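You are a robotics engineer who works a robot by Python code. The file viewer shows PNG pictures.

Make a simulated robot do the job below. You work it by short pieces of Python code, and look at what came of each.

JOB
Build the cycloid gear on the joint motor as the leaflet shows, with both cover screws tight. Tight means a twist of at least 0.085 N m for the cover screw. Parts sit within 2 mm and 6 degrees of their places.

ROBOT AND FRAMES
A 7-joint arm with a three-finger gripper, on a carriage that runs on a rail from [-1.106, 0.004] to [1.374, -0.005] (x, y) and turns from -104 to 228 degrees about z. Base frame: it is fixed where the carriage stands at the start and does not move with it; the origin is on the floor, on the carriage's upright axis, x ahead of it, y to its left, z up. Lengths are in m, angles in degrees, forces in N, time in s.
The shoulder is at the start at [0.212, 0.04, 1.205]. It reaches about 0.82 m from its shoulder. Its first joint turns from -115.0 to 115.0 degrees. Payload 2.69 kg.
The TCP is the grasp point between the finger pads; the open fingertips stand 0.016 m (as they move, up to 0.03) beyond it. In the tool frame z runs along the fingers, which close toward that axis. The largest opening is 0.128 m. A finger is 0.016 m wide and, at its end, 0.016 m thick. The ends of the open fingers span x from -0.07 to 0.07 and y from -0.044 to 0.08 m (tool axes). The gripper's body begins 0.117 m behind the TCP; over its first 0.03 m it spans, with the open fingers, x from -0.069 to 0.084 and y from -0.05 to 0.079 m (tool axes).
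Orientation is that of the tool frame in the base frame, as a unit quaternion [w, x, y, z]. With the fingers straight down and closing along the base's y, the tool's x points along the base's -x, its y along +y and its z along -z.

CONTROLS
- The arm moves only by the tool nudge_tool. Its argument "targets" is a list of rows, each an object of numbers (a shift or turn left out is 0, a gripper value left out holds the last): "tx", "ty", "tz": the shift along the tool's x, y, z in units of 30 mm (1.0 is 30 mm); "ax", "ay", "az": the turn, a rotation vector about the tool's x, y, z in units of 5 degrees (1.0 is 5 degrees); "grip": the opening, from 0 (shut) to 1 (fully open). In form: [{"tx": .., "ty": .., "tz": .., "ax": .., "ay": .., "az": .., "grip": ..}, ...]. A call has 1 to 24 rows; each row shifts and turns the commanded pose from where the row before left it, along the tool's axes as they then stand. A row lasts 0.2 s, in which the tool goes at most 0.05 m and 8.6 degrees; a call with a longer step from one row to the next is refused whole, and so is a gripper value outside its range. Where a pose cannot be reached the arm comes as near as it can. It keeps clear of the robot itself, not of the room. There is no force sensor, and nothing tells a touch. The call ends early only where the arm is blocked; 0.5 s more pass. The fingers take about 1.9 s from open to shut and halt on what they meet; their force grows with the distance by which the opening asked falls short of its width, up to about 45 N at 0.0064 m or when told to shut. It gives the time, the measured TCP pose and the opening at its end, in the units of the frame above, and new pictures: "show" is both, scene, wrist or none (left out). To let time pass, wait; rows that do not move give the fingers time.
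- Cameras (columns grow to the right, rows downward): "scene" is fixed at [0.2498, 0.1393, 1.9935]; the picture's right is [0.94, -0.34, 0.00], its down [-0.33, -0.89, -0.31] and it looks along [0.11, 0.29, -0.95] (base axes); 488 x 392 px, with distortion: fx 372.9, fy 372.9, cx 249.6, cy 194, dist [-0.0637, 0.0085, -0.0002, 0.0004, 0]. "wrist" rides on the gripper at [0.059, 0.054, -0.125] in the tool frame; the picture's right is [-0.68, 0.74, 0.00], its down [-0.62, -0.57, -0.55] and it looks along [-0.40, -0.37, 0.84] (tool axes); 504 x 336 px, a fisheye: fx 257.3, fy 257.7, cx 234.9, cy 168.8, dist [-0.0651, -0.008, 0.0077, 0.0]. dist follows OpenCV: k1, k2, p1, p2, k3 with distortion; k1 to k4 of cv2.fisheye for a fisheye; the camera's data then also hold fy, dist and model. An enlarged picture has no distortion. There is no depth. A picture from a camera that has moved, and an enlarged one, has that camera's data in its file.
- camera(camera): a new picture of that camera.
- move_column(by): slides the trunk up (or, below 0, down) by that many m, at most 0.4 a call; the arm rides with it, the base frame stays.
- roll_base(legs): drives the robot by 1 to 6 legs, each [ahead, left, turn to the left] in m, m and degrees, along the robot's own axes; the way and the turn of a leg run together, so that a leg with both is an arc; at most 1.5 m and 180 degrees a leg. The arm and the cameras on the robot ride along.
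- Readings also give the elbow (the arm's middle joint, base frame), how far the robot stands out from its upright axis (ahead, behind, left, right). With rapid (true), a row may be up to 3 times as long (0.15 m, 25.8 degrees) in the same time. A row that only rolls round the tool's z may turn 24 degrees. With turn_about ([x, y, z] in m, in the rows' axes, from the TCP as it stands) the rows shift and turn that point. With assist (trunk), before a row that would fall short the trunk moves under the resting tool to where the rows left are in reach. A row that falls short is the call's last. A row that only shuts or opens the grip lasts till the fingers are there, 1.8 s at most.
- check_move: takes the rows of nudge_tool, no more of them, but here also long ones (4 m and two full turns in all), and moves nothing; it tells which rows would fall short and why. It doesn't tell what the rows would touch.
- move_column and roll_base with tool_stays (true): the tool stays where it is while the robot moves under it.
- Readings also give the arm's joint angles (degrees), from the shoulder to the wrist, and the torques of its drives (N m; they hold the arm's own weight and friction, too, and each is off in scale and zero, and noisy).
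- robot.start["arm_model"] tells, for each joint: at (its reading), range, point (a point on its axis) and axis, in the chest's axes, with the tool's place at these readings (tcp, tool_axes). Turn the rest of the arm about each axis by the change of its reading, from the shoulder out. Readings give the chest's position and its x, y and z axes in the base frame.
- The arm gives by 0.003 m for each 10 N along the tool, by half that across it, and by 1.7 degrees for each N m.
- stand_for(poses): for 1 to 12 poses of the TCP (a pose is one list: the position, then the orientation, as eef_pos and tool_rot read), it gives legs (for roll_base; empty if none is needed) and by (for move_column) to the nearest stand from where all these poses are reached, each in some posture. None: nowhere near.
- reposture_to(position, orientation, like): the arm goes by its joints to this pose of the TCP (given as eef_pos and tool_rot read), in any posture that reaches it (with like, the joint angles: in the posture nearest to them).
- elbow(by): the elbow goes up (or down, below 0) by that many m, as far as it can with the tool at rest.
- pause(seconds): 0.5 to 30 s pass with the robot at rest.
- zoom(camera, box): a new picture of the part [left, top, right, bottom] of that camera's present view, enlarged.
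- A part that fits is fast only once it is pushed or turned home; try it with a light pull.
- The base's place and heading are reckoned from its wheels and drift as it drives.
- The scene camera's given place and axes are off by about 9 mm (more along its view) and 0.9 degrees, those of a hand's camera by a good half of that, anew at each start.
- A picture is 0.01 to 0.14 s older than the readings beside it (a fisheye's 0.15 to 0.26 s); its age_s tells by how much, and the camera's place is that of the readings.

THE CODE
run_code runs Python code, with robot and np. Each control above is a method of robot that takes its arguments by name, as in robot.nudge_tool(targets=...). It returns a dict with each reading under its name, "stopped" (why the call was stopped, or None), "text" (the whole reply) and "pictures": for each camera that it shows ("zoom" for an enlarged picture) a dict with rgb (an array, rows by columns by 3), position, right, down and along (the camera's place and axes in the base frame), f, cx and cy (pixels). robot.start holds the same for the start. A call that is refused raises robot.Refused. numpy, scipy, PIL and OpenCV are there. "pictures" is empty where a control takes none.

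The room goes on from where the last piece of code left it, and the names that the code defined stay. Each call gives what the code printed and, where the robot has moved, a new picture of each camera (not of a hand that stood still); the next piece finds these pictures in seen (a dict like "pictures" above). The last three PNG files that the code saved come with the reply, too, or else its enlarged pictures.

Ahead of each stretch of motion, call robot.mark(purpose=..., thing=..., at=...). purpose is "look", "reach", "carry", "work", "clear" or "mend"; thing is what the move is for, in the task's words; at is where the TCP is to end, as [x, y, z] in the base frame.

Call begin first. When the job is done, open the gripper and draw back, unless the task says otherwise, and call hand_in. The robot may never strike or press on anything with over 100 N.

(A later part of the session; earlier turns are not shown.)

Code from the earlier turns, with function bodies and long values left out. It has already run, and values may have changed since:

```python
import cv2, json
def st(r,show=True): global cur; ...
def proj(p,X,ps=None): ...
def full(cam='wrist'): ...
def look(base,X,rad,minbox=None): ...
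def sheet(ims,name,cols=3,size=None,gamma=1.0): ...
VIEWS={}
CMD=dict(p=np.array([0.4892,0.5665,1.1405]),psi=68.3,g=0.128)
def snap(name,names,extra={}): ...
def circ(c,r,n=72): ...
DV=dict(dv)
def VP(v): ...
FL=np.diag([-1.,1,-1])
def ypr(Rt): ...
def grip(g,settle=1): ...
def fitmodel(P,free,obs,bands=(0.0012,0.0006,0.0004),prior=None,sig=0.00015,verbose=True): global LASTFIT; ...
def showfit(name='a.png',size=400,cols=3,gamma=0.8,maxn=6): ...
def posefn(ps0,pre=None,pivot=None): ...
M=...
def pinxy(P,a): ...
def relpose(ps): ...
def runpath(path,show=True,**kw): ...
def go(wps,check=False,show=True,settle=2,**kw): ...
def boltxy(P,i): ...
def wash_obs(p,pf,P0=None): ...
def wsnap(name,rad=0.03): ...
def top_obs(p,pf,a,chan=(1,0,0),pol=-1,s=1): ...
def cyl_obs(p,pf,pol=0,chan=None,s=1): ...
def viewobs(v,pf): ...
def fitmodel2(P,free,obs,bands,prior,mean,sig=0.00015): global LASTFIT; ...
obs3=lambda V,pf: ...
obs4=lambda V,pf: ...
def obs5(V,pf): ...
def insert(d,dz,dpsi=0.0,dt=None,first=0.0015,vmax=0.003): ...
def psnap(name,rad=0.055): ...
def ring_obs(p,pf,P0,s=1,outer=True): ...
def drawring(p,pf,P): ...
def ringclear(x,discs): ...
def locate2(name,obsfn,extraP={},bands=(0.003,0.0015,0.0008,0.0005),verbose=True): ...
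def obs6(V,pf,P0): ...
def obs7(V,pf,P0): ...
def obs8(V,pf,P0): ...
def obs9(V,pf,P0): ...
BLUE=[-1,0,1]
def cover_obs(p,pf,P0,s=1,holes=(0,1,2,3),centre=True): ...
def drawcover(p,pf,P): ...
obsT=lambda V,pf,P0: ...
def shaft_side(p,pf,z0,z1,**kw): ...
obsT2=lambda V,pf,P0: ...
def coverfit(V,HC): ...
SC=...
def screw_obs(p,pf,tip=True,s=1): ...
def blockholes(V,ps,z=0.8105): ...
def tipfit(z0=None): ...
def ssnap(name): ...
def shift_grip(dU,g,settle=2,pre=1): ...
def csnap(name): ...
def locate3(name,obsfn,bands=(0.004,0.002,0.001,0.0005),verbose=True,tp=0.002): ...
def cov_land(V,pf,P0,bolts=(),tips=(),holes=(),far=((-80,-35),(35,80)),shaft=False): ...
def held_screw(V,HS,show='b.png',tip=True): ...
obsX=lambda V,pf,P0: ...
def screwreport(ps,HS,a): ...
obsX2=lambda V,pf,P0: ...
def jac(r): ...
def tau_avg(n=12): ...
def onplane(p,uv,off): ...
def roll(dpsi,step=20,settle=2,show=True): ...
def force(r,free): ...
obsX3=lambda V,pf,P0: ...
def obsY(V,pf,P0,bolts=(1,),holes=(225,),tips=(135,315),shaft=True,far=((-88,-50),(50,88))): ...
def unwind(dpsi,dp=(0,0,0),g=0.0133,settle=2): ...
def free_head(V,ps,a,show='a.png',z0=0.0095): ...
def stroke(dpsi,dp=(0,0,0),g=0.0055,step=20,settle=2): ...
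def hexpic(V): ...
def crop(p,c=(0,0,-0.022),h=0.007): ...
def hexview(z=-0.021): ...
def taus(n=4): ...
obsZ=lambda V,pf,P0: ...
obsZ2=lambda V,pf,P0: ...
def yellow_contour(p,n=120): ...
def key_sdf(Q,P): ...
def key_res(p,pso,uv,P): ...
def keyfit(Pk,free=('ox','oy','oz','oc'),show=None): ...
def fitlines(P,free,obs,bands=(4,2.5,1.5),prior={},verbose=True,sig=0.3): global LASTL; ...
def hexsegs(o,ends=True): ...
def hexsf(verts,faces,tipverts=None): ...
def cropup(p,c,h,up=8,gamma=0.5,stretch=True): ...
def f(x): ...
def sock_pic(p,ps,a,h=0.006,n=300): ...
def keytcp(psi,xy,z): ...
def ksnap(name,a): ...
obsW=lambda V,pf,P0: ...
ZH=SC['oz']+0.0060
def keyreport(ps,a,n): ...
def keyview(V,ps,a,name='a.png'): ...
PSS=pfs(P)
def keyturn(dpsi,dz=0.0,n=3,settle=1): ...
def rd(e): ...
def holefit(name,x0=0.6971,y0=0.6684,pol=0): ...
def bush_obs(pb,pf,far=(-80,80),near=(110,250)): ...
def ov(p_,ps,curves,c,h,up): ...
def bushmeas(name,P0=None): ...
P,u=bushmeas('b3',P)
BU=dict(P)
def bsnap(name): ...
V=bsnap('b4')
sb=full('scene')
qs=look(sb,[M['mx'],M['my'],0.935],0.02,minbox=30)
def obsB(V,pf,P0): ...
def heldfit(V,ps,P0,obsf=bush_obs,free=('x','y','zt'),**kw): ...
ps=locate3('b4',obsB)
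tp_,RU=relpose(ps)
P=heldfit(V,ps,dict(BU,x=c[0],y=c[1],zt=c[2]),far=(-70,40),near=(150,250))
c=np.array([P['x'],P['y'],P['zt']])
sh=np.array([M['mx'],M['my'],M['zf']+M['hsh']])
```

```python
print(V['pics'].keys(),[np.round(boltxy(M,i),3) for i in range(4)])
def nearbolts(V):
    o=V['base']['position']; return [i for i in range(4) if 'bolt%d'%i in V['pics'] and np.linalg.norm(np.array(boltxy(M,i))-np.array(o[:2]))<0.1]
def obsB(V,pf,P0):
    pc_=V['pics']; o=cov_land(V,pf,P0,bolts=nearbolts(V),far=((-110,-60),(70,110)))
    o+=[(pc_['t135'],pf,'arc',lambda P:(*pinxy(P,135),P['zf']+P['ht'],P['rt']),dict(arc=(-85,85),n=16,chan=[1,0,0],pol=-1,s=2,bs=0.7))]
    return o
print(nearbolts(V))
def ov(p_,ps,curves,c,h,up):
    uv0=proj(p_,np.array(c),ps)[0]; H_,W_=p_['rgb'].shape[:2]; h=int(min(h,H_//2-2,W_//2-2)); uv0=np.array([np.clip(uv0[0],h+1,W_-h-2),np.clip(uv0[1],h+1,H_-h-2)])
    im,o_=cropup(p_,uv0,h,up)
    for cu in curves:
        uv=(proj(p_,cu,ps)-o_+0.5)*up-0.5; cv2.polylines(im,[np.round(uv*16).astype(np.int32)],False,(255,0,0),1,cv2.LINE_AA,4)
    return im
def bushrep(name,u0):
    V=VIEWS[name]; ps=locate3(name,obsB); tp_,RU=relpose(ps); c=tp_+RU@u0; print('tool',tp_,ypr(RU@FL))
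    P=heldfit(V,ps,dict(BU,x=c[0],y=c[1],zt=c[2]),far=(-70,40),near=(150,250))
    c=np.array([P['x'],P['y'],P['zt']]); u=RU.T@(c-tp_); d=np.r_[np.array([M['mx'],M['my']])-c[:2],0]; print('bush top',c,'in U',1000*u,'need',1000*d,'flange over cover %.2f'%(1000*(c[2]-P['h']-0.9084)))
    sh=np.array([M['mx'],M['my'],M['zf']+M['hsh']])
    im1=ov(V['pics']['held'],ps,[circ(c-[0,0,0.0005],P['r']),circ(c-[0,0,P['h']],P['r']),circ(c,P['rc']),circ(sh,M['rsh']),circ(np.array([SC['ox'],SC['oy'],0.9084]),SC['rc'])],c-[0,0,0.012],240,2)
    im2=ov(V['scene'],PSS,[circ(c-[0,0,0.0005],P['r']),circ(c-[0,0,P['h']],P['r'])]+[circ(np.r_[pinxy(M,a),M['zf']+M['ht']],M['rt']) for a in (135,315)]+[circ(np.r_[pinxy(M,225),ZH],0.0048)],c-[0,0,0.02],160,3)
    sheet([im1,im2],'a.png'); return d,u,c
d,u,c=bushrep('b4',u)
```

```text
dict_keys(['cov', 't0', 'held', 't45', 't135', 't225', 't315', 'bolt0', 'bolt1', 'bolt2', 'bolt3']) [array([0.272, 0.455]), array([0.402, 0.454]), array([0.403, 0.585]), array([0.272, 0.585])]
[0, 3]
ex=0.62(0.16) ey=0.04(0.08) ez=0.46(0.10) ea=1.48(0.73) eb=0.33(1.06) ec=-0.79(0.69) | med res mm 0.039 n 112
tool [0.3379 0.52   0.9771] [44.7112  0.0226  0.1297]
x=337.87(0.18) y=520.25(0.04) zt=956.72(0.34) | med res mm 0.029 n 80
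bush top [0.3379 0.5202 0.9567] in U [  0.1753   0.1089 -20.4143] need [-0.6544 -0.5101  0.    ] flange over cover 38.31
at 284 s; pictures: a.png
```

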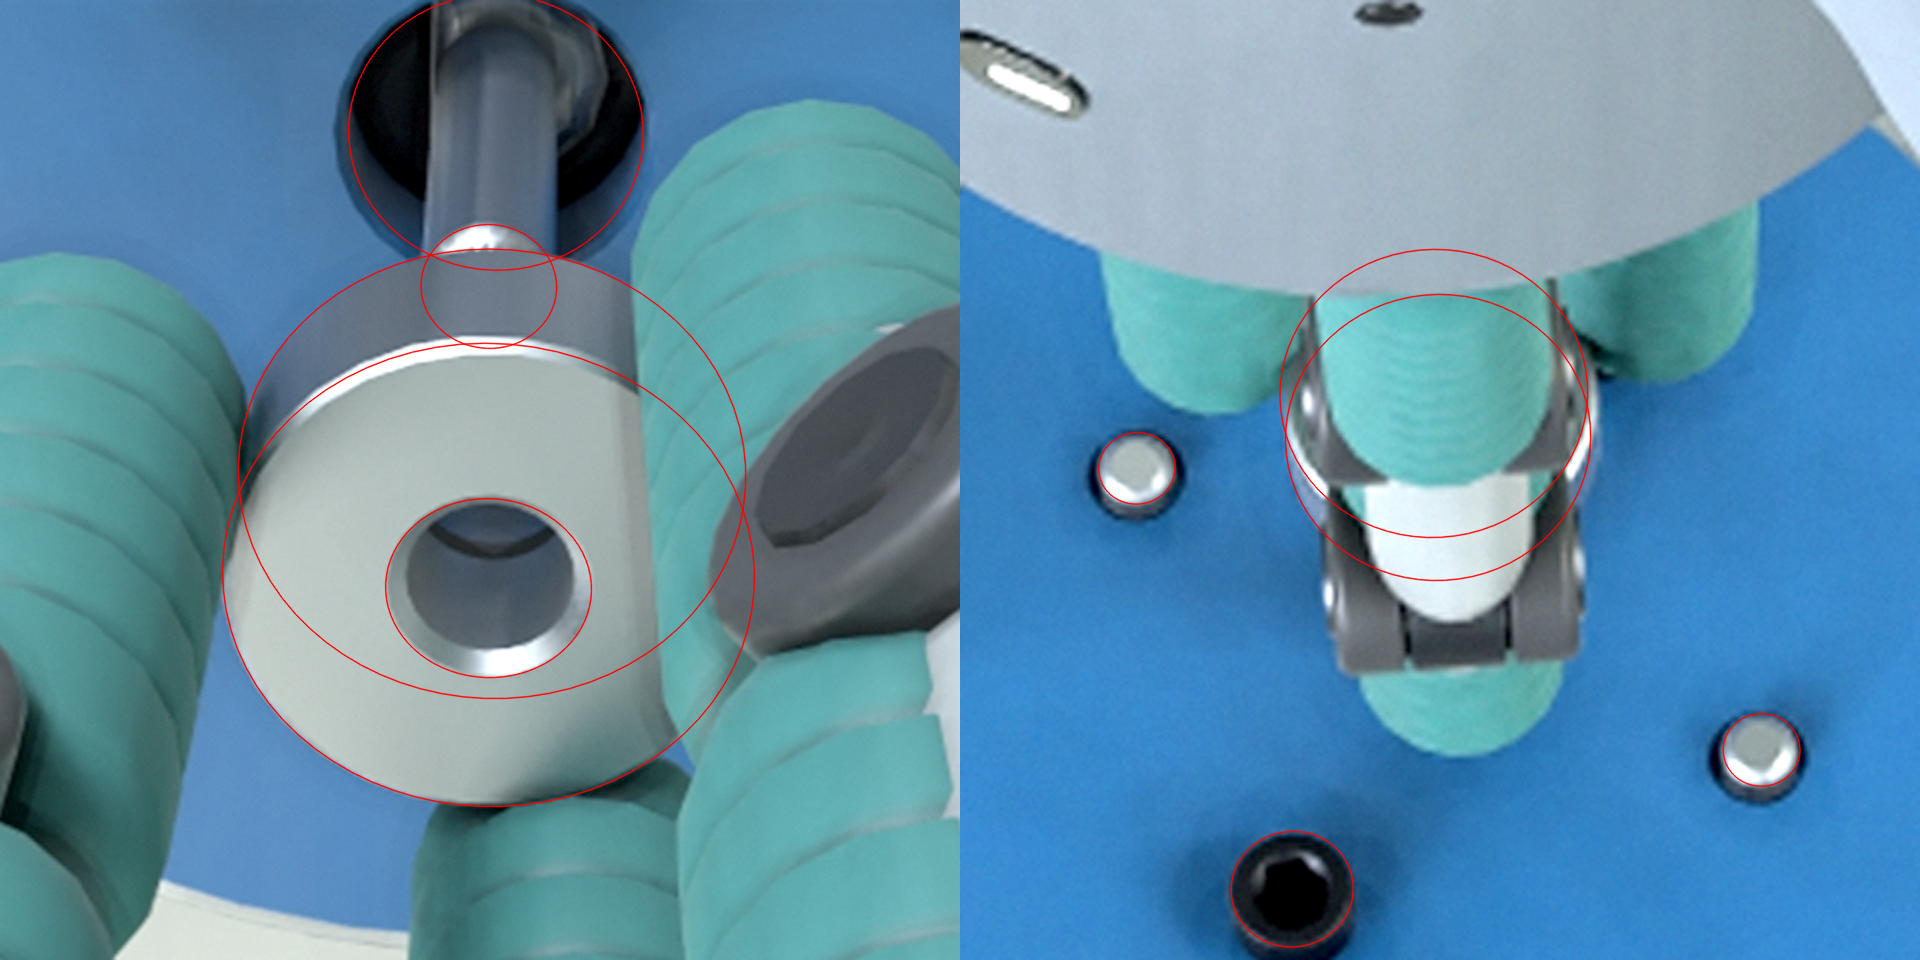

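```python
insert(np.array([-0.0008,-0.0005,0]),0.0085,first=0.004,vmax=0.003)
V=bsnap('b5'); sb=full('scene'); V['scene']=look(sb,[M['mx'],M['my'],0.935],0.02,minbox=30)
d,u,c=bushrep('b5',u); FREE=np.array(cur['joint torques'])
```

```text
t=285.6 p [0.3359 0.5182 0.9663] ypr [44.77  0.26 -0.02] gap 0.0236 stopped None 
   q [-74.0, 45.0, 30.1, 101.6, -14.9, 56.6, 37.3] tau [-0.11, -0.25, -13.83, -5.01, 0.04, -0.1, 0.01] base [0.4865, -0.0004, 68.3] chestz 1.1437
   cmd [0.3368 0.5181 0.9695] 45.0 err mm [-0.9  0.1 -3.2] rows 7
ex=0.67(0.16) ey=1.48(0.07) ez=-0.35(0.09) ea=1.60(0.71) eb=0.22(1.07) ec=-1.11(0.69) | med res mm 0.031 n 110
tool [0.3365 0.5192 0.9671] [44.743   0.0692  0.0262]
x=336.53(0.18) y=519.36(0.05) zt=946.58(0.34) | med res mm 0.025 n 81
bush top [0.3365 0.5194 0.9466] in U [  0.1886   0.0744 -20.4874] need [0.6835 0.3755 0.    ] flange over cover 28.18
at 286 s; pictures: scene, wrist, a.png
```

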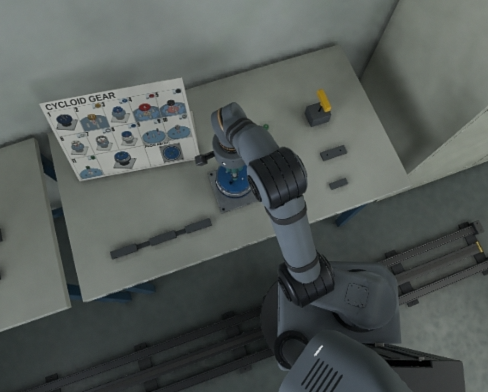

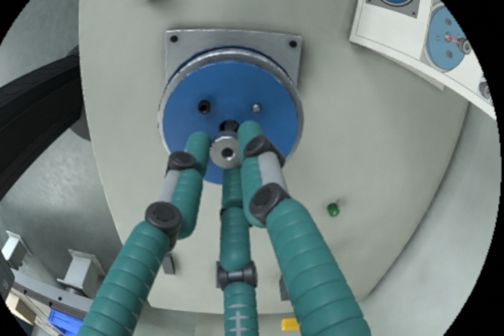

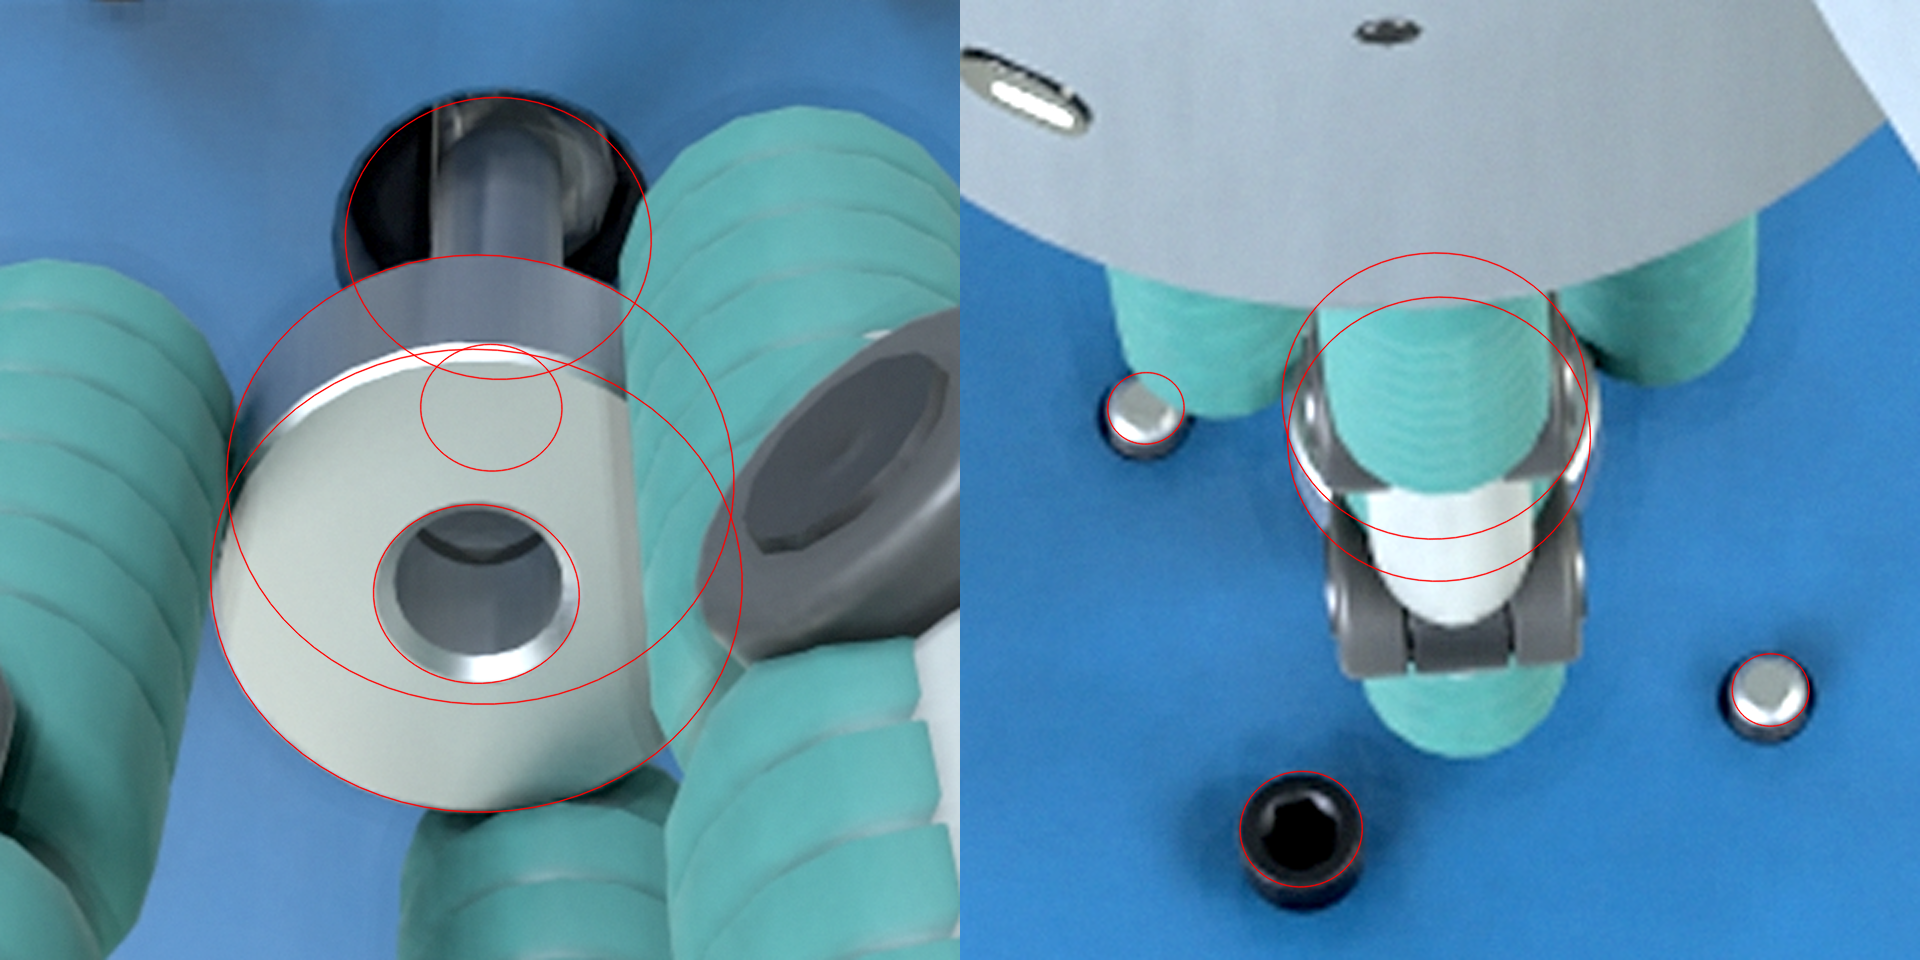

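```python
insert(np.array([0.0002,0.0003,0]),0.008,first=0.002,vmax=0.003)
V=bsnap('b6'); sb=full('scene'); V['scene']=look(sb,[M['mx'],M['my'],0.93],0.02,minbox=30)
d,u,c=bushrep('b6',u); force(cur,FREE)
```

```text
t=287.1 p [0.336  0.5181 0.9587] ypr [44.77  0.26 -0.02] gap 0.0236 stopped None 
   q [-74.1, 45.2, 31.1, 101.9, -14.4, 54.9, 37.7] tau [0.19, -0.13, -13.77, -5.08, 0.0, -0.06, -0.03] base [0.4865, -0.0004, 68.3] chestz 1.1437
   cmd [0.337  0.5184 0.9615] 45.0 err mm [-1.  -0.3 -2.8] rows 7
ex=1.52(0.15) ey=0.68(0.06) ez=-0.10(0.09) ea=1.16(0.70) eb=-2.28(1.11) ec=2.34(0.68) | med res mm 0.030 n 111
tool [0.3366 0.52   0.9588] [44.7451  0.0485  0.0305]
x=336.81(0.19) y=520.15(0.05) zt=938.19(0.35) | med res mm 0.026 n 81
bush top [0.3368 0.5202 0.9382] in U [  0.2363  -0.019  -20.646 ] need [ 0.4043 -0.415   0.    ] flange over cover 19.78
F [ 0.4  0.2 -0.2] tau7 -0.03
at 287 s; pictures: scene, wrist, a.png
```

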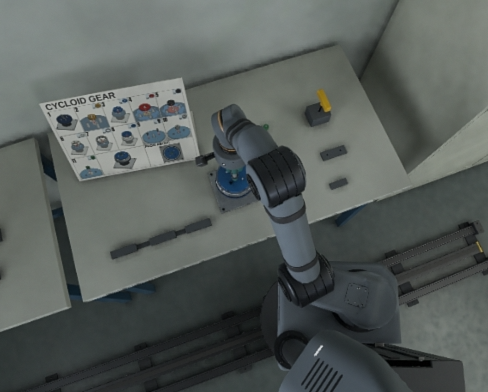

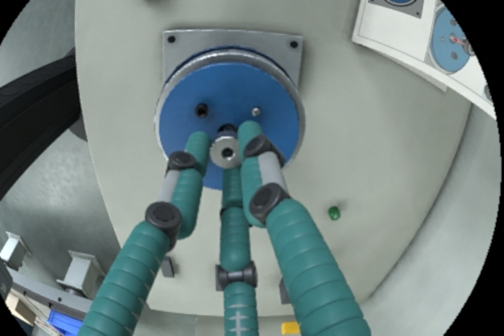

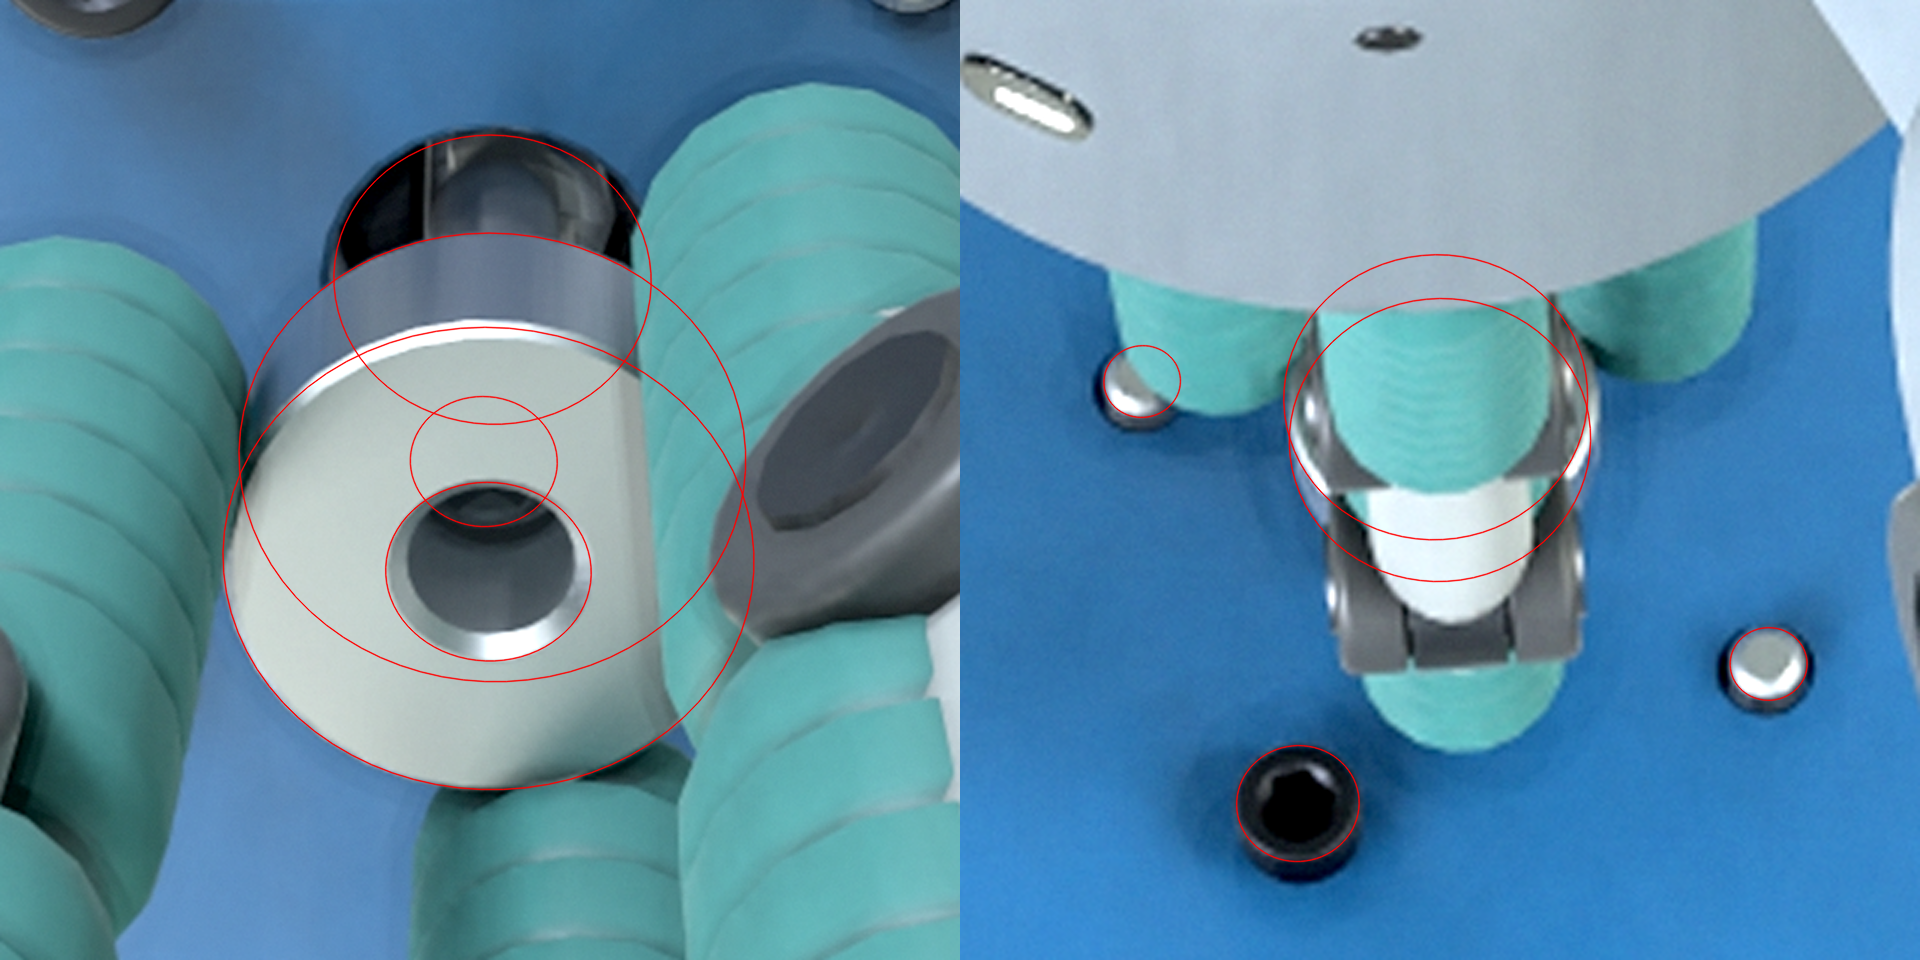

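```python
insert(np.array([0.0001,-0.0001,0]),0.0165,first=0.004,vmax=0.004)
V=bsnap('b7'); sb=full('scene'); V['scene']=look(sb,[M['mx'],M['my'],0.92],0.02,minbox=30)
d,u,c=bushrep('b7',u); force(cur,FREE)
```

```text
t=289.0 p [0.3368 0.5184 0.9434] ypr [44.77  0.21  0.09] gap 0.0236 stopped None 
   q [-74.6, 45.9, 32.9, 103.0, -13.3, 51.4, 38.5] tau [-0.04, -0.28, -13.29, -5.14, -0.07, -0.08, 0.06] base [0.4865, -0.0004, 68.3] chestz 1.1437
   cmd [0.3371 0.5183 0.945 ] 45.0 err mm [-0.3  0.1 -1.6] rows 9
ex=0.45(0.16) ey=1.44(0.06) ez=0.51(0.08) ea=2.99(0.72) eb=-0.20(1.29) ec=2.72(0.69) | med res mm 0.028 n 103
tool [0.3368 0.5192 0.9433] [44.7914  0.0276  0.1226]
x=336.87(0.16) y=519.50(0.04) zt=922.80(0.30) | med res mm 0.035 n 85
bush top [0.3369 0.5195 0.9228] in U [  0.2232   0.1098 -20.5489] need [0.3459 0.239  0.    ] flange over cover 4.39
F [-0.1  0.7 -1.6] tau7 0.06
at 289 s; pictures: scene, wrist, a.png
```

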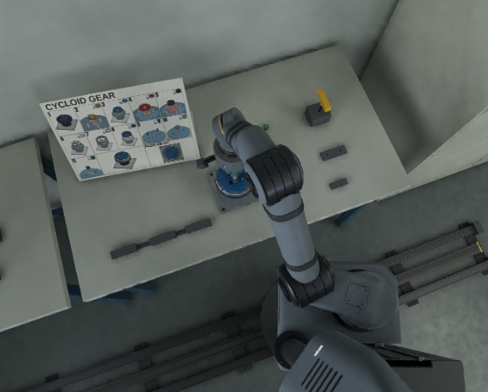

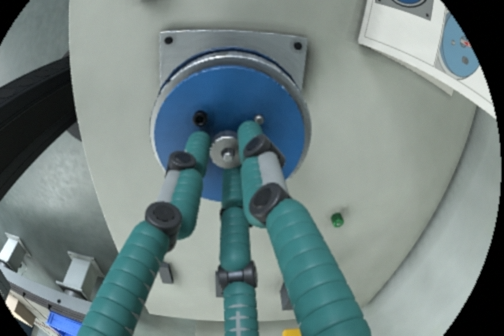

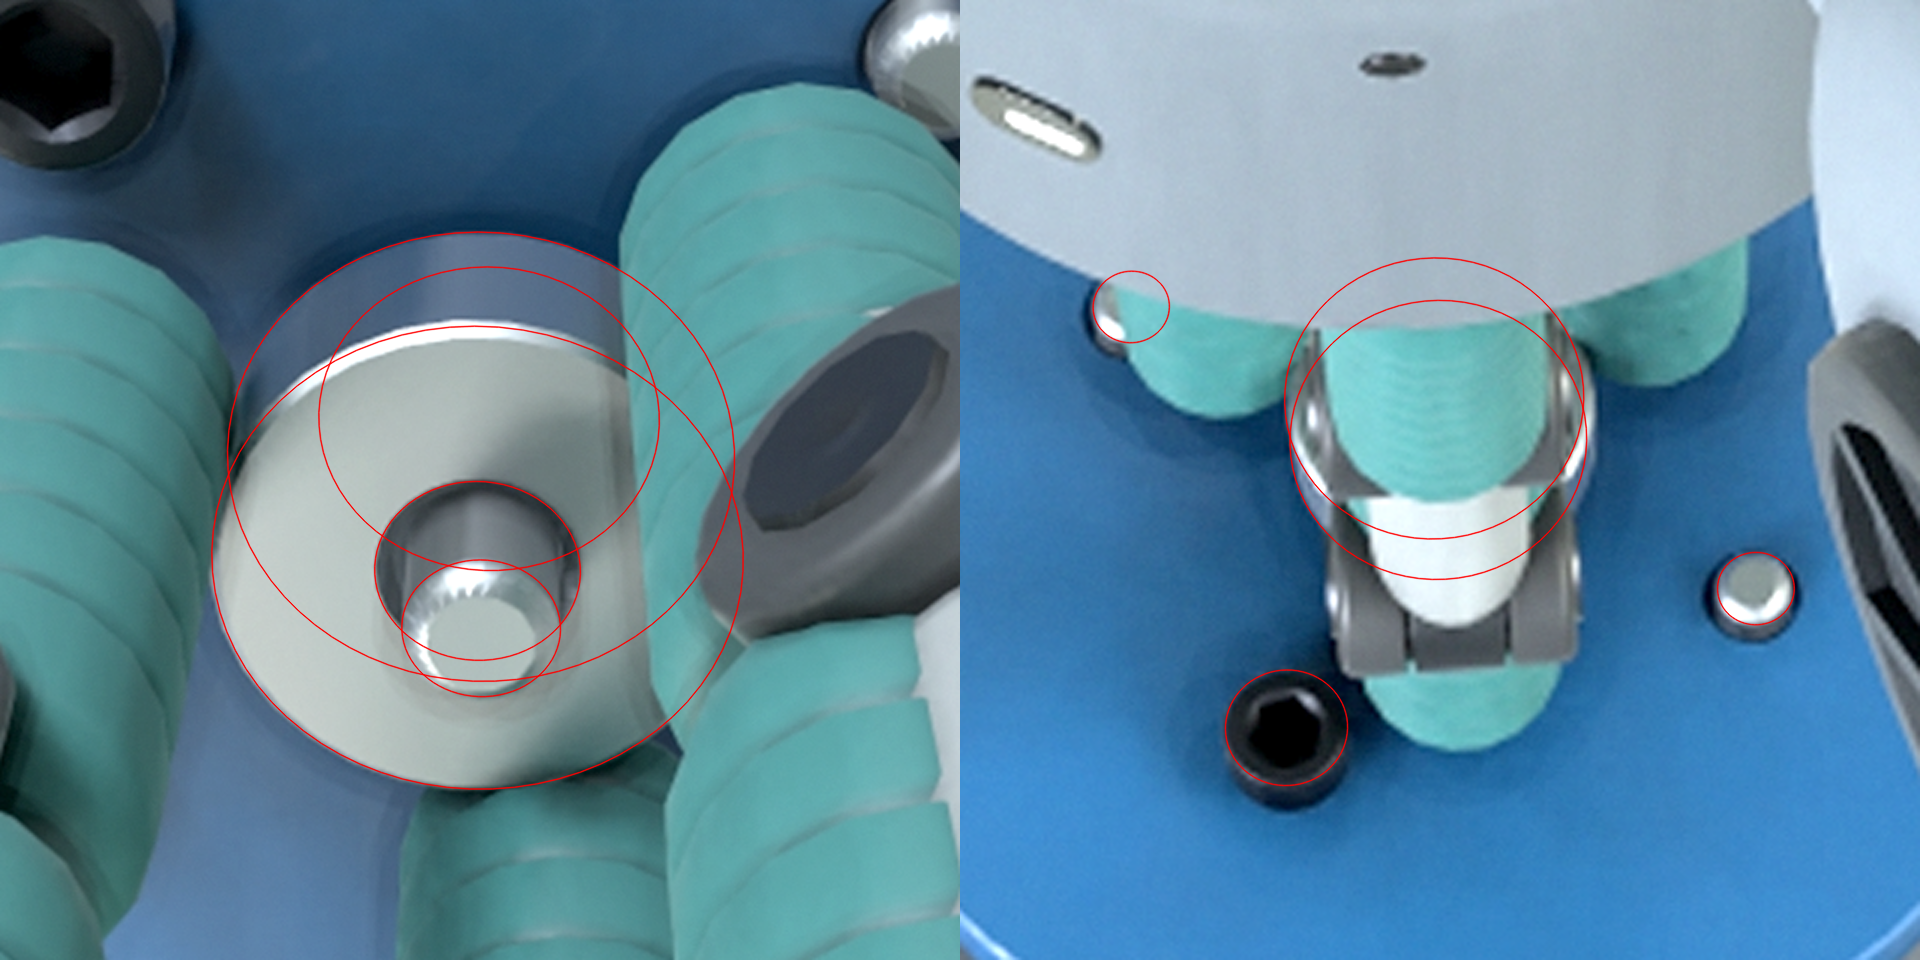

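```python
insert(np.array([0.0,0.0,0]),0.0065,first=0.002,vmax=0.002)
V=bsnap('b8'); sb=full('scene'); V['scene']=look(sb,[M['mx'],M['my'],0.92],0.02,minbox=30)
d,u,c=bushrep('b8',u); force(cur,FREE)
```

```text
t=290.7 p [0.3357 0.5193 0.94  ] ypr [44.92  0.06  0.15] gap 0.0236 stopped None 
   q [-74.7, 45.9, 33.5, 103.0, -13.0, 50.6, 38.7] tau [0.17, -0.41, -10.2, -3.23, 0.0, -0.17, -0.02] base [0.4865, -0.0004, 68.3] chestz 1.144
   cmd [0.3371 0.5183 0.9385] 45.0 err mm [-1.4  1.   1.5] rows 8
ex=-0.68(0.17) ey=0.31(0.06) ez=-0.37(0.08) ea=1.42(0.71) eb=0.45(1.40) ec=0.53(0.68) | med res mm 0.033 n 102
tool [0.3363 0.5196 0.9401] [44.8029  0.0417  0.276 ]
x=336.40(0.16) y=519.89(0.04) zt=919.36(0.31) | med res mm 0.032 n 83
bush top [0.3364 0.5199 0.9194] in U [  0.2727   0.0339 -20.6997] need [ 0.8081 -0.1537  0.    ] flange over cover 0.96
F [ 0.1  0.3 -9.9] tau7 -0.02
at 291 s; pictures: scene, wrist, a.png
```

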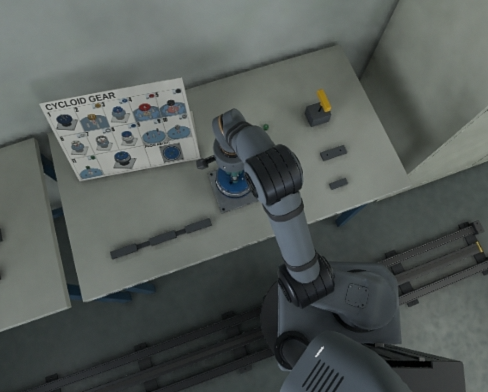

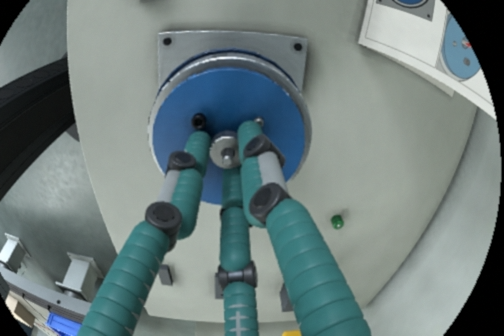

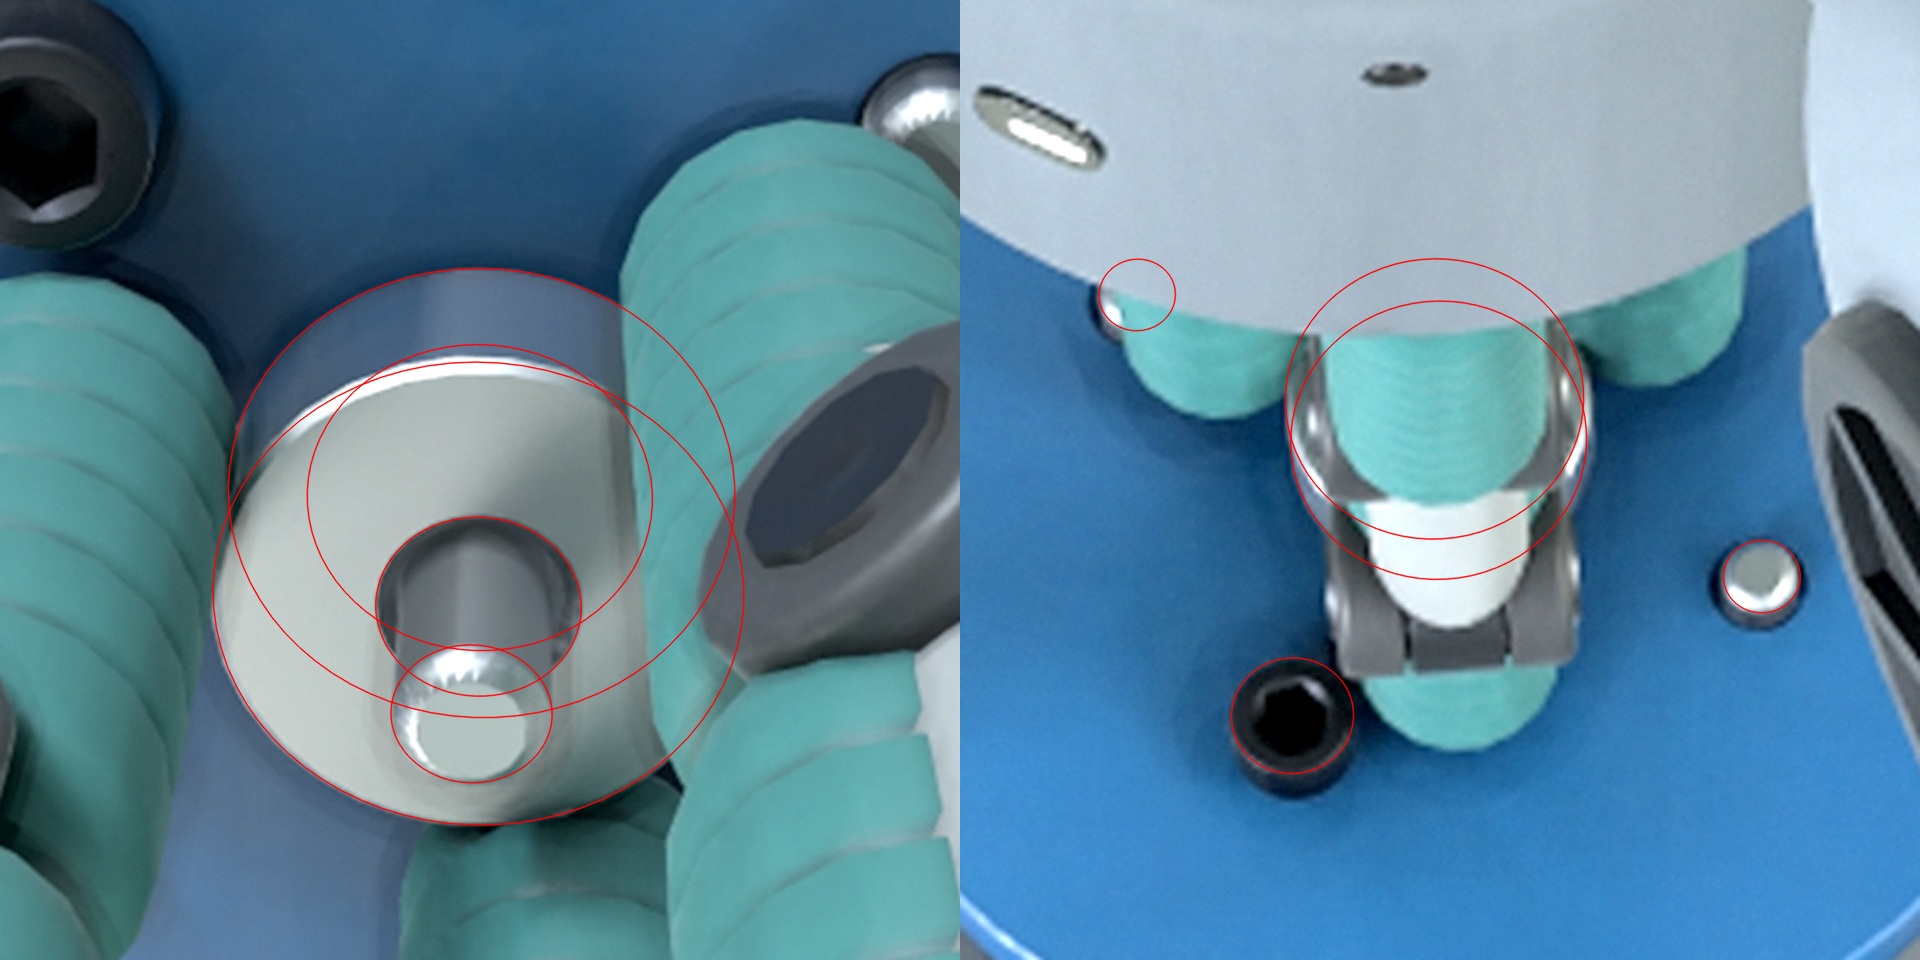

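```python
cg=np.array([0.5103,0.6899])
robot.mark(purpose='clear',thing='grey bush',at=[0.337,0.519,0.968])
p=CMD['p']+[0.0,0,0.0035]
runpath(np.array([np.r_[p,CMD['psi'],CMD['g'],CMD['t']]]*2),show=False)
grip(0.028,settle=0)
go([(CMD['p']+[0,0,0.026],None,0.030)],vmax=0.012,settle=0)
robot.mark(purpose='reach',thing='green cap',at=[0.5103,0.6899,0.838])
go([([0.355,0.538,0.982],None,None),([0.42,0.602,0.965],None,None),([0.500,0.680,0.885],None,None),([0.5108,0.6890,0.864],45,0.030)],vmax=0.034,settle=3)
V=snap('g1',[],extra={'held':([*cg,0.812],0.02),'mot':([M['mx'],M['my'],0.915],0.03)}); DV['g1']=np.zeros(6)
sb=full('scene'); qs=look(sb,[M['mx'],M['my'],0.915],0.02,minbox=30); SB_bush=qs
sheet([V['pics']['held']['rgb'],qs['rgb']]+([V['pics']['mot']['rgb']] if 'mot' in V['pics'] else []),'a.png')
```

```text
t=291.8 p [0.336  0.5189 0.9403] ypr [44.92  0.12  0.3 ] gap 0.0273 stopped None 
   q [-74.7, 46.0, 33.2, 103.4, -12.9, 50.4, 38.6] tau [0.04, 0.11, -12.96, -4.31, 0.07, -0.17, -0.05] base [0.4865, -0.0004, 68.3] chestz 1.1445
t=293.5 p [0.336  0.5194 0.9653] ypr [44.67 -0.11 -0.04] gap 0.0291 stopped None 
   q [-73.7, 44.4, 30.0, 101.9, -15.1, 56.1, 38.1] tau [0.46, -0.44, -13.6, -5.3, -0.04, 0.01, -0.01] base [0.4865, -0.0004, 68.3] chestz 1.1445
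   cmd [0.3371 0.5183 0.968 ] 45.0 err mm [-1.1  1.1 -2.7] rows 4
t=296.2 p [0.5105 0.6891 0.8621] ypr [44.82 -0.11 -0.04] gap 0.0291 stopped None 
   q [-42.1, 26.9, 64.4, 57.5, -18.9, 68.1, 20.2] tau [-0.52, 0.15, -18.39, -5.15, 0.03, -0.11, 0.04] base [0.4865, -0.0004, 68.3] chestz 1.1424
   cmd [0.5108 0.689  0.864 ] 45.0 err mm [-0.3  0.1 -1.9] rows 13
at 296 s; pictures: scene, wrist, a.png
```

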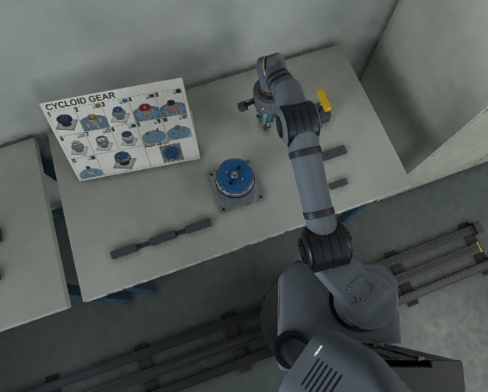

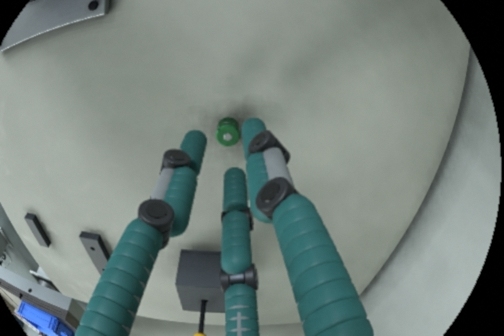

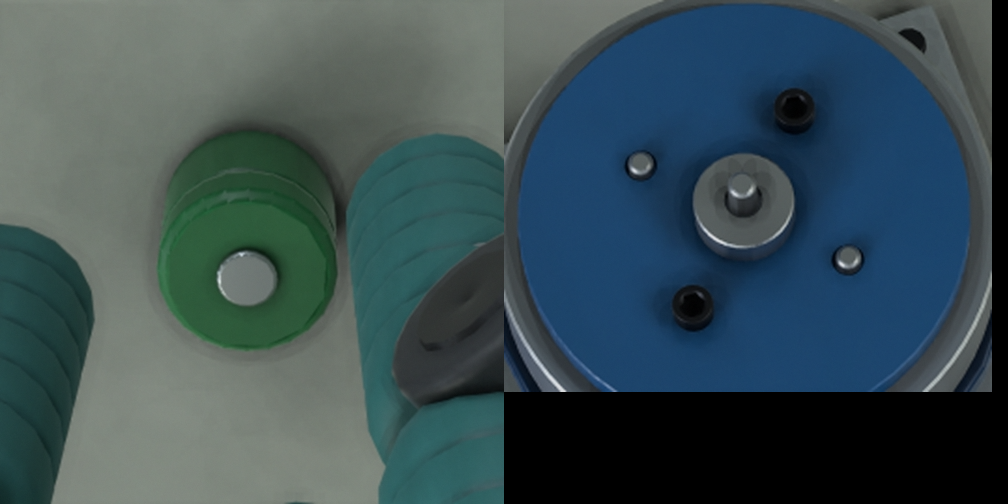

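```python
V=VIEWS['g1']; ps=VP('g1'); pf=posefn(ps); pb=V['pics']['held']
GRN=[-0.5,1,-0.5]
def cap_obs(pb,pf,far=(-80,80),near=(110,250),mag=True):
    o=[(pb,pf,'arc',lambda P:(P['x'],P['y'],P['zt']-0.0007,P['r']),dict(arc=far,n=40,chan=GRN,pol=-1)),
     (pb,pf,'arc',lambda P:(P['x'],P['y'],P['zt']-P['h'],P['r']),dict(arc=near,n=40,chan=GRN,pol=-1))]
    if mag: o+=[(pb,pf,'arc',lambda P:(P['x'],P['y'],P['zt']+P['hm'],P['rm']),dict(arc=(-90,90),n=24,pol=-1,chan=[1,0,0]))]
    return o
P=dict(x=0.5103,y=0.6899,zt=0.8157,r=0.0087,h=0.0158,rm=0.0029,hm=0.0006)
P=fitmodel(P,['x','y'],cap_obs(pb,pf),bands=(0.002,0.001,0.0005))
P=fitmodel(P,['x','y','r','h','rm','hm'],cap_obs(pb,pf),bands=(0.0006,0.0003))
CP=dict(P)
tp_,RU=relpose(ps); c=np.array([P['x'],P['y'],P['zt']]); ug=RU.T@(c-tp_); print('tool',tp_,'cap in U',ug*1000)
def capcurves(P):
    c=np.array([P['x'],P['y'],P['zt']]); return [circ(c-[0,0,0.0007],P['r']),circ(c-[0,0,P['h']],P['r']),circ(c+[0,0,P['hm']],P['rm'])]
# bush height from the scene camera
Pb=dict(x=M['mx'],y=M['my'],zt=0.9187,r=0.0119,h=0.0101,rc=0.0046); pfs=posefn(PSS)
ob=[(SB_bush,pfs,'arc',lambda P:(P['x'],P['y'],P['zt']-0.0005,P['r']),dict(arc=(-85,85),n=40,chan=BLUE,pol=1)),(SB_bush,pfs,'arc',lambda P:(P['x'],P['y'],P['zt']-P['h'],P['r']),dict(arc=(100,260),n=40,chan=BLUE,pol=1))]
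Pb=fitmodel(Pb,['x','zt','r','h'],ob,bands=(0.001,0.0005))
cbb=np.array([Pb['x'],Pb['y'],Pb['zt']])
sheet([ov(pb,ps,capcurves(P),c-[0,0,0.006],150,3),ov(SB_bush,PSS,[circ(cbb-[0,0,0.0005],Pb['r']),circ(cbb-[0,0,Pb['h']],Pb['r']),circ(np.array([M['mx'],M['my'],M['zf']+M['hsh']]),M['rsh'])],cbb,75,6)],'a.png')
```

```text
x=510.99(0.03) y=689.32(0.04) | med res mm 0.144 n 104
x=510.71(0.07) y=689.35(0.02) r=8.99(0.05) h=15.35(0.34) rm=2.94(0.08) hm=1.10(0.25) | med res mm 0.022 n 104
tool [0.5102 0.6896 0.8625] cap in U [  0.0134  -0.4476 -46.7668]
x=337.13(0.03) zt=916.78(0.18) r=12.15(0.05) h=8.98(0.35) | med res mm 0.026 n 80
at 296 s; pictures: a.png
```

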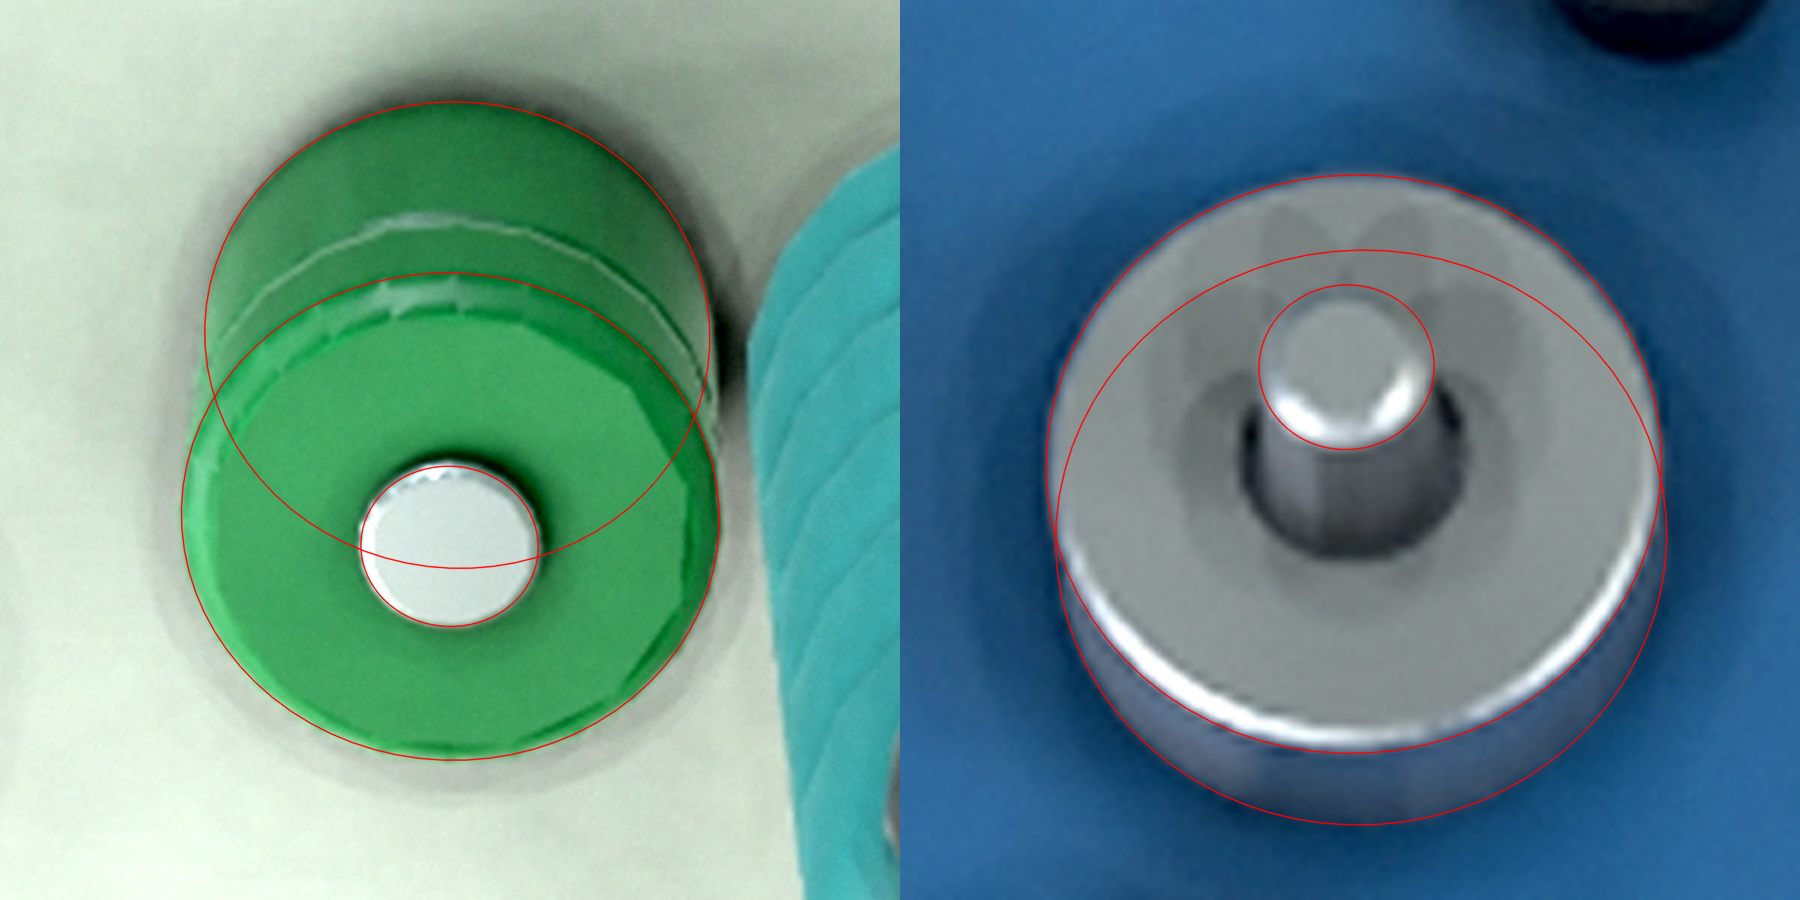

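```python
go([([0.5112,0.6888,0.8365],None,0.0255)],vmax=0.008,settle=2)
def capmeas(name,P0,free=('x','y','zt')):
    V=snap(name,[],extra={'held':([*cg,0.812],0.018)}); DV[name]=np.zeros(6); ps=VP(name); pf=posefn(ps); pb=V['pics']['held']
    P=heldfit(V,ps,P0,obsf=cap_obs,free=free,far=(-70,40),near=(150,250))
    tp_,RU=relpose(ps); c=np.array([P['x'],P['y'],P['zt']]); u=RU.T@(c-tp_); print('tool',tp_,'cap in U',u*1000)
    sheet([ov(pb,ps,capcurves(P),c-[0,0,0.006],240,2)],'a.png'); return P,u
P,ug=capmeas('g2',CP,free=('x','y'))
```

```text
t=297.7 p [0.5101 0.6898 0.8356] ypr [44.67 -0.11 -0.04] gap 0.0263 stopped None 
   q [-42.0, 26.8, 68.0, 56.6, -17.8, 64.9, 21.2] tau [-0.27, 0.39, -18.63, -5.09, 0.06, -0.17, 0.01] base [0.4865, -0.0004, 68.3] chestz 1.1424
   cmd [0.5112 0.6888 0.8365] 45.0 err mm [-1.1  1.  -0.9] rows 7
x=511.36(0.03) y=688.36(0.03) | med res mm 0.059 n 104
tool [0.5108 0.6891 0.8359] cap in U [ -0.1424  -0.9113 -20.2208]
at 298 s; pictures: scene, wrist, a.png
```

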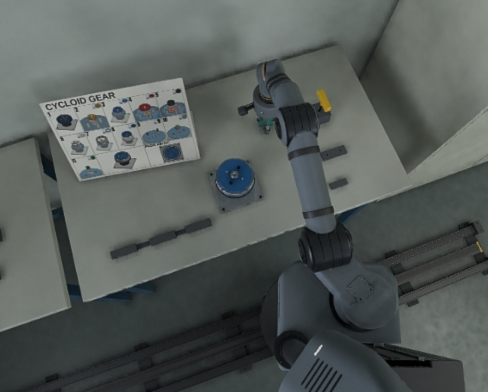

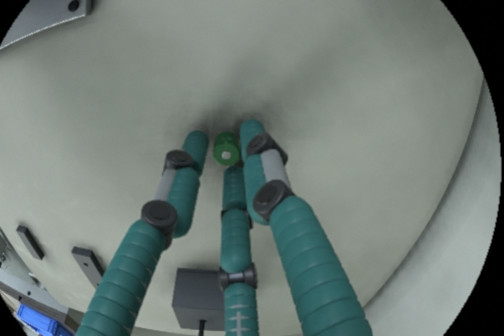

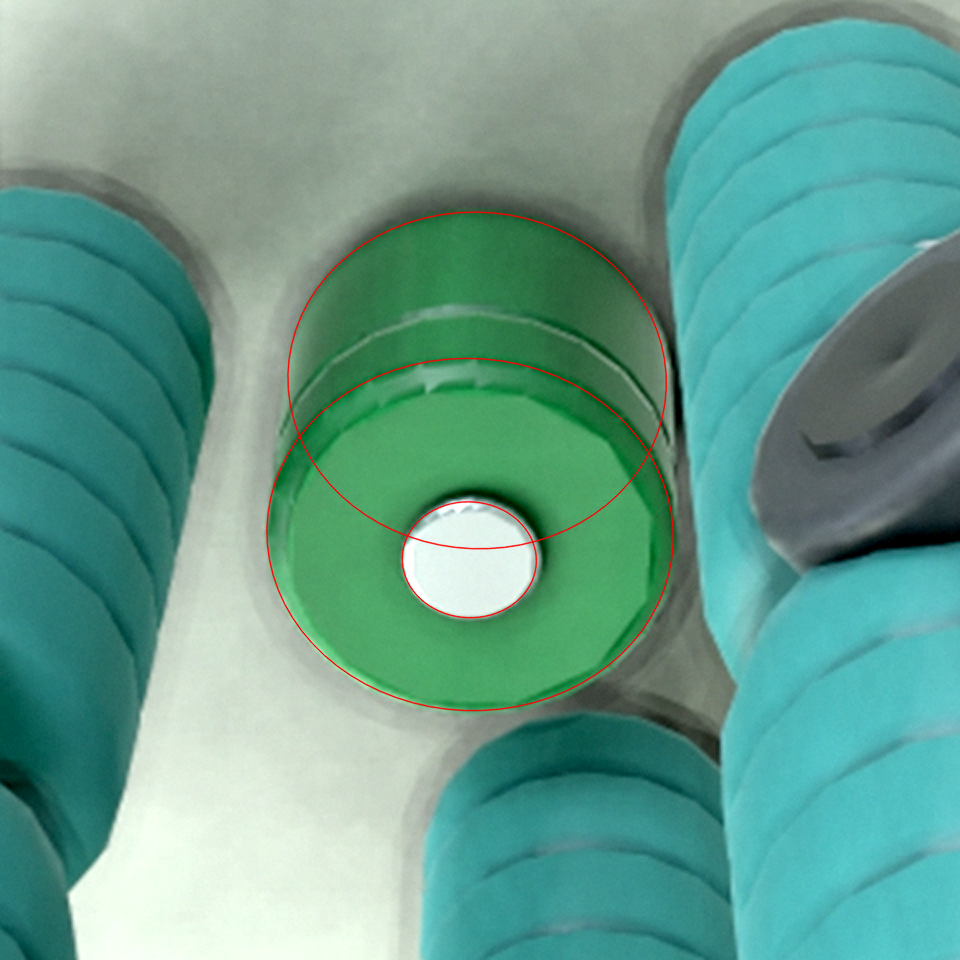

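```python
grip(0.0132,settle=2)
P,ug=capmeas('g3',dict(P,x=0.5108,y=0.6891),free=('x','y','r','h')); CP=dict(P)
```

```text
t=299.1 p [0.5101 0.6898 0.8356] ypr [44.67 -0.11 -0.04] gap 0.0176 stopped None 
   q [-42.1, 26.8, 67.9, 56.7, -17.8, 64.9, 21.2] tau [-0.07, -0.01, -18.49, -5.37, -0.01, -0.04, 0.01] base [0.4865, -0.0004, 68.3] chestz 1.1424
x=512.54(0.04) y=689.10(0.04) r=9.03(0.06) h=15.51(0.20) | med res mm 0.021 n 79
tool [0.5107 0.689  0.8359] cap in U [  1.3335  -1.2485 -20.2215]
at 299 s; pictures: scene, wrist, a.png
```

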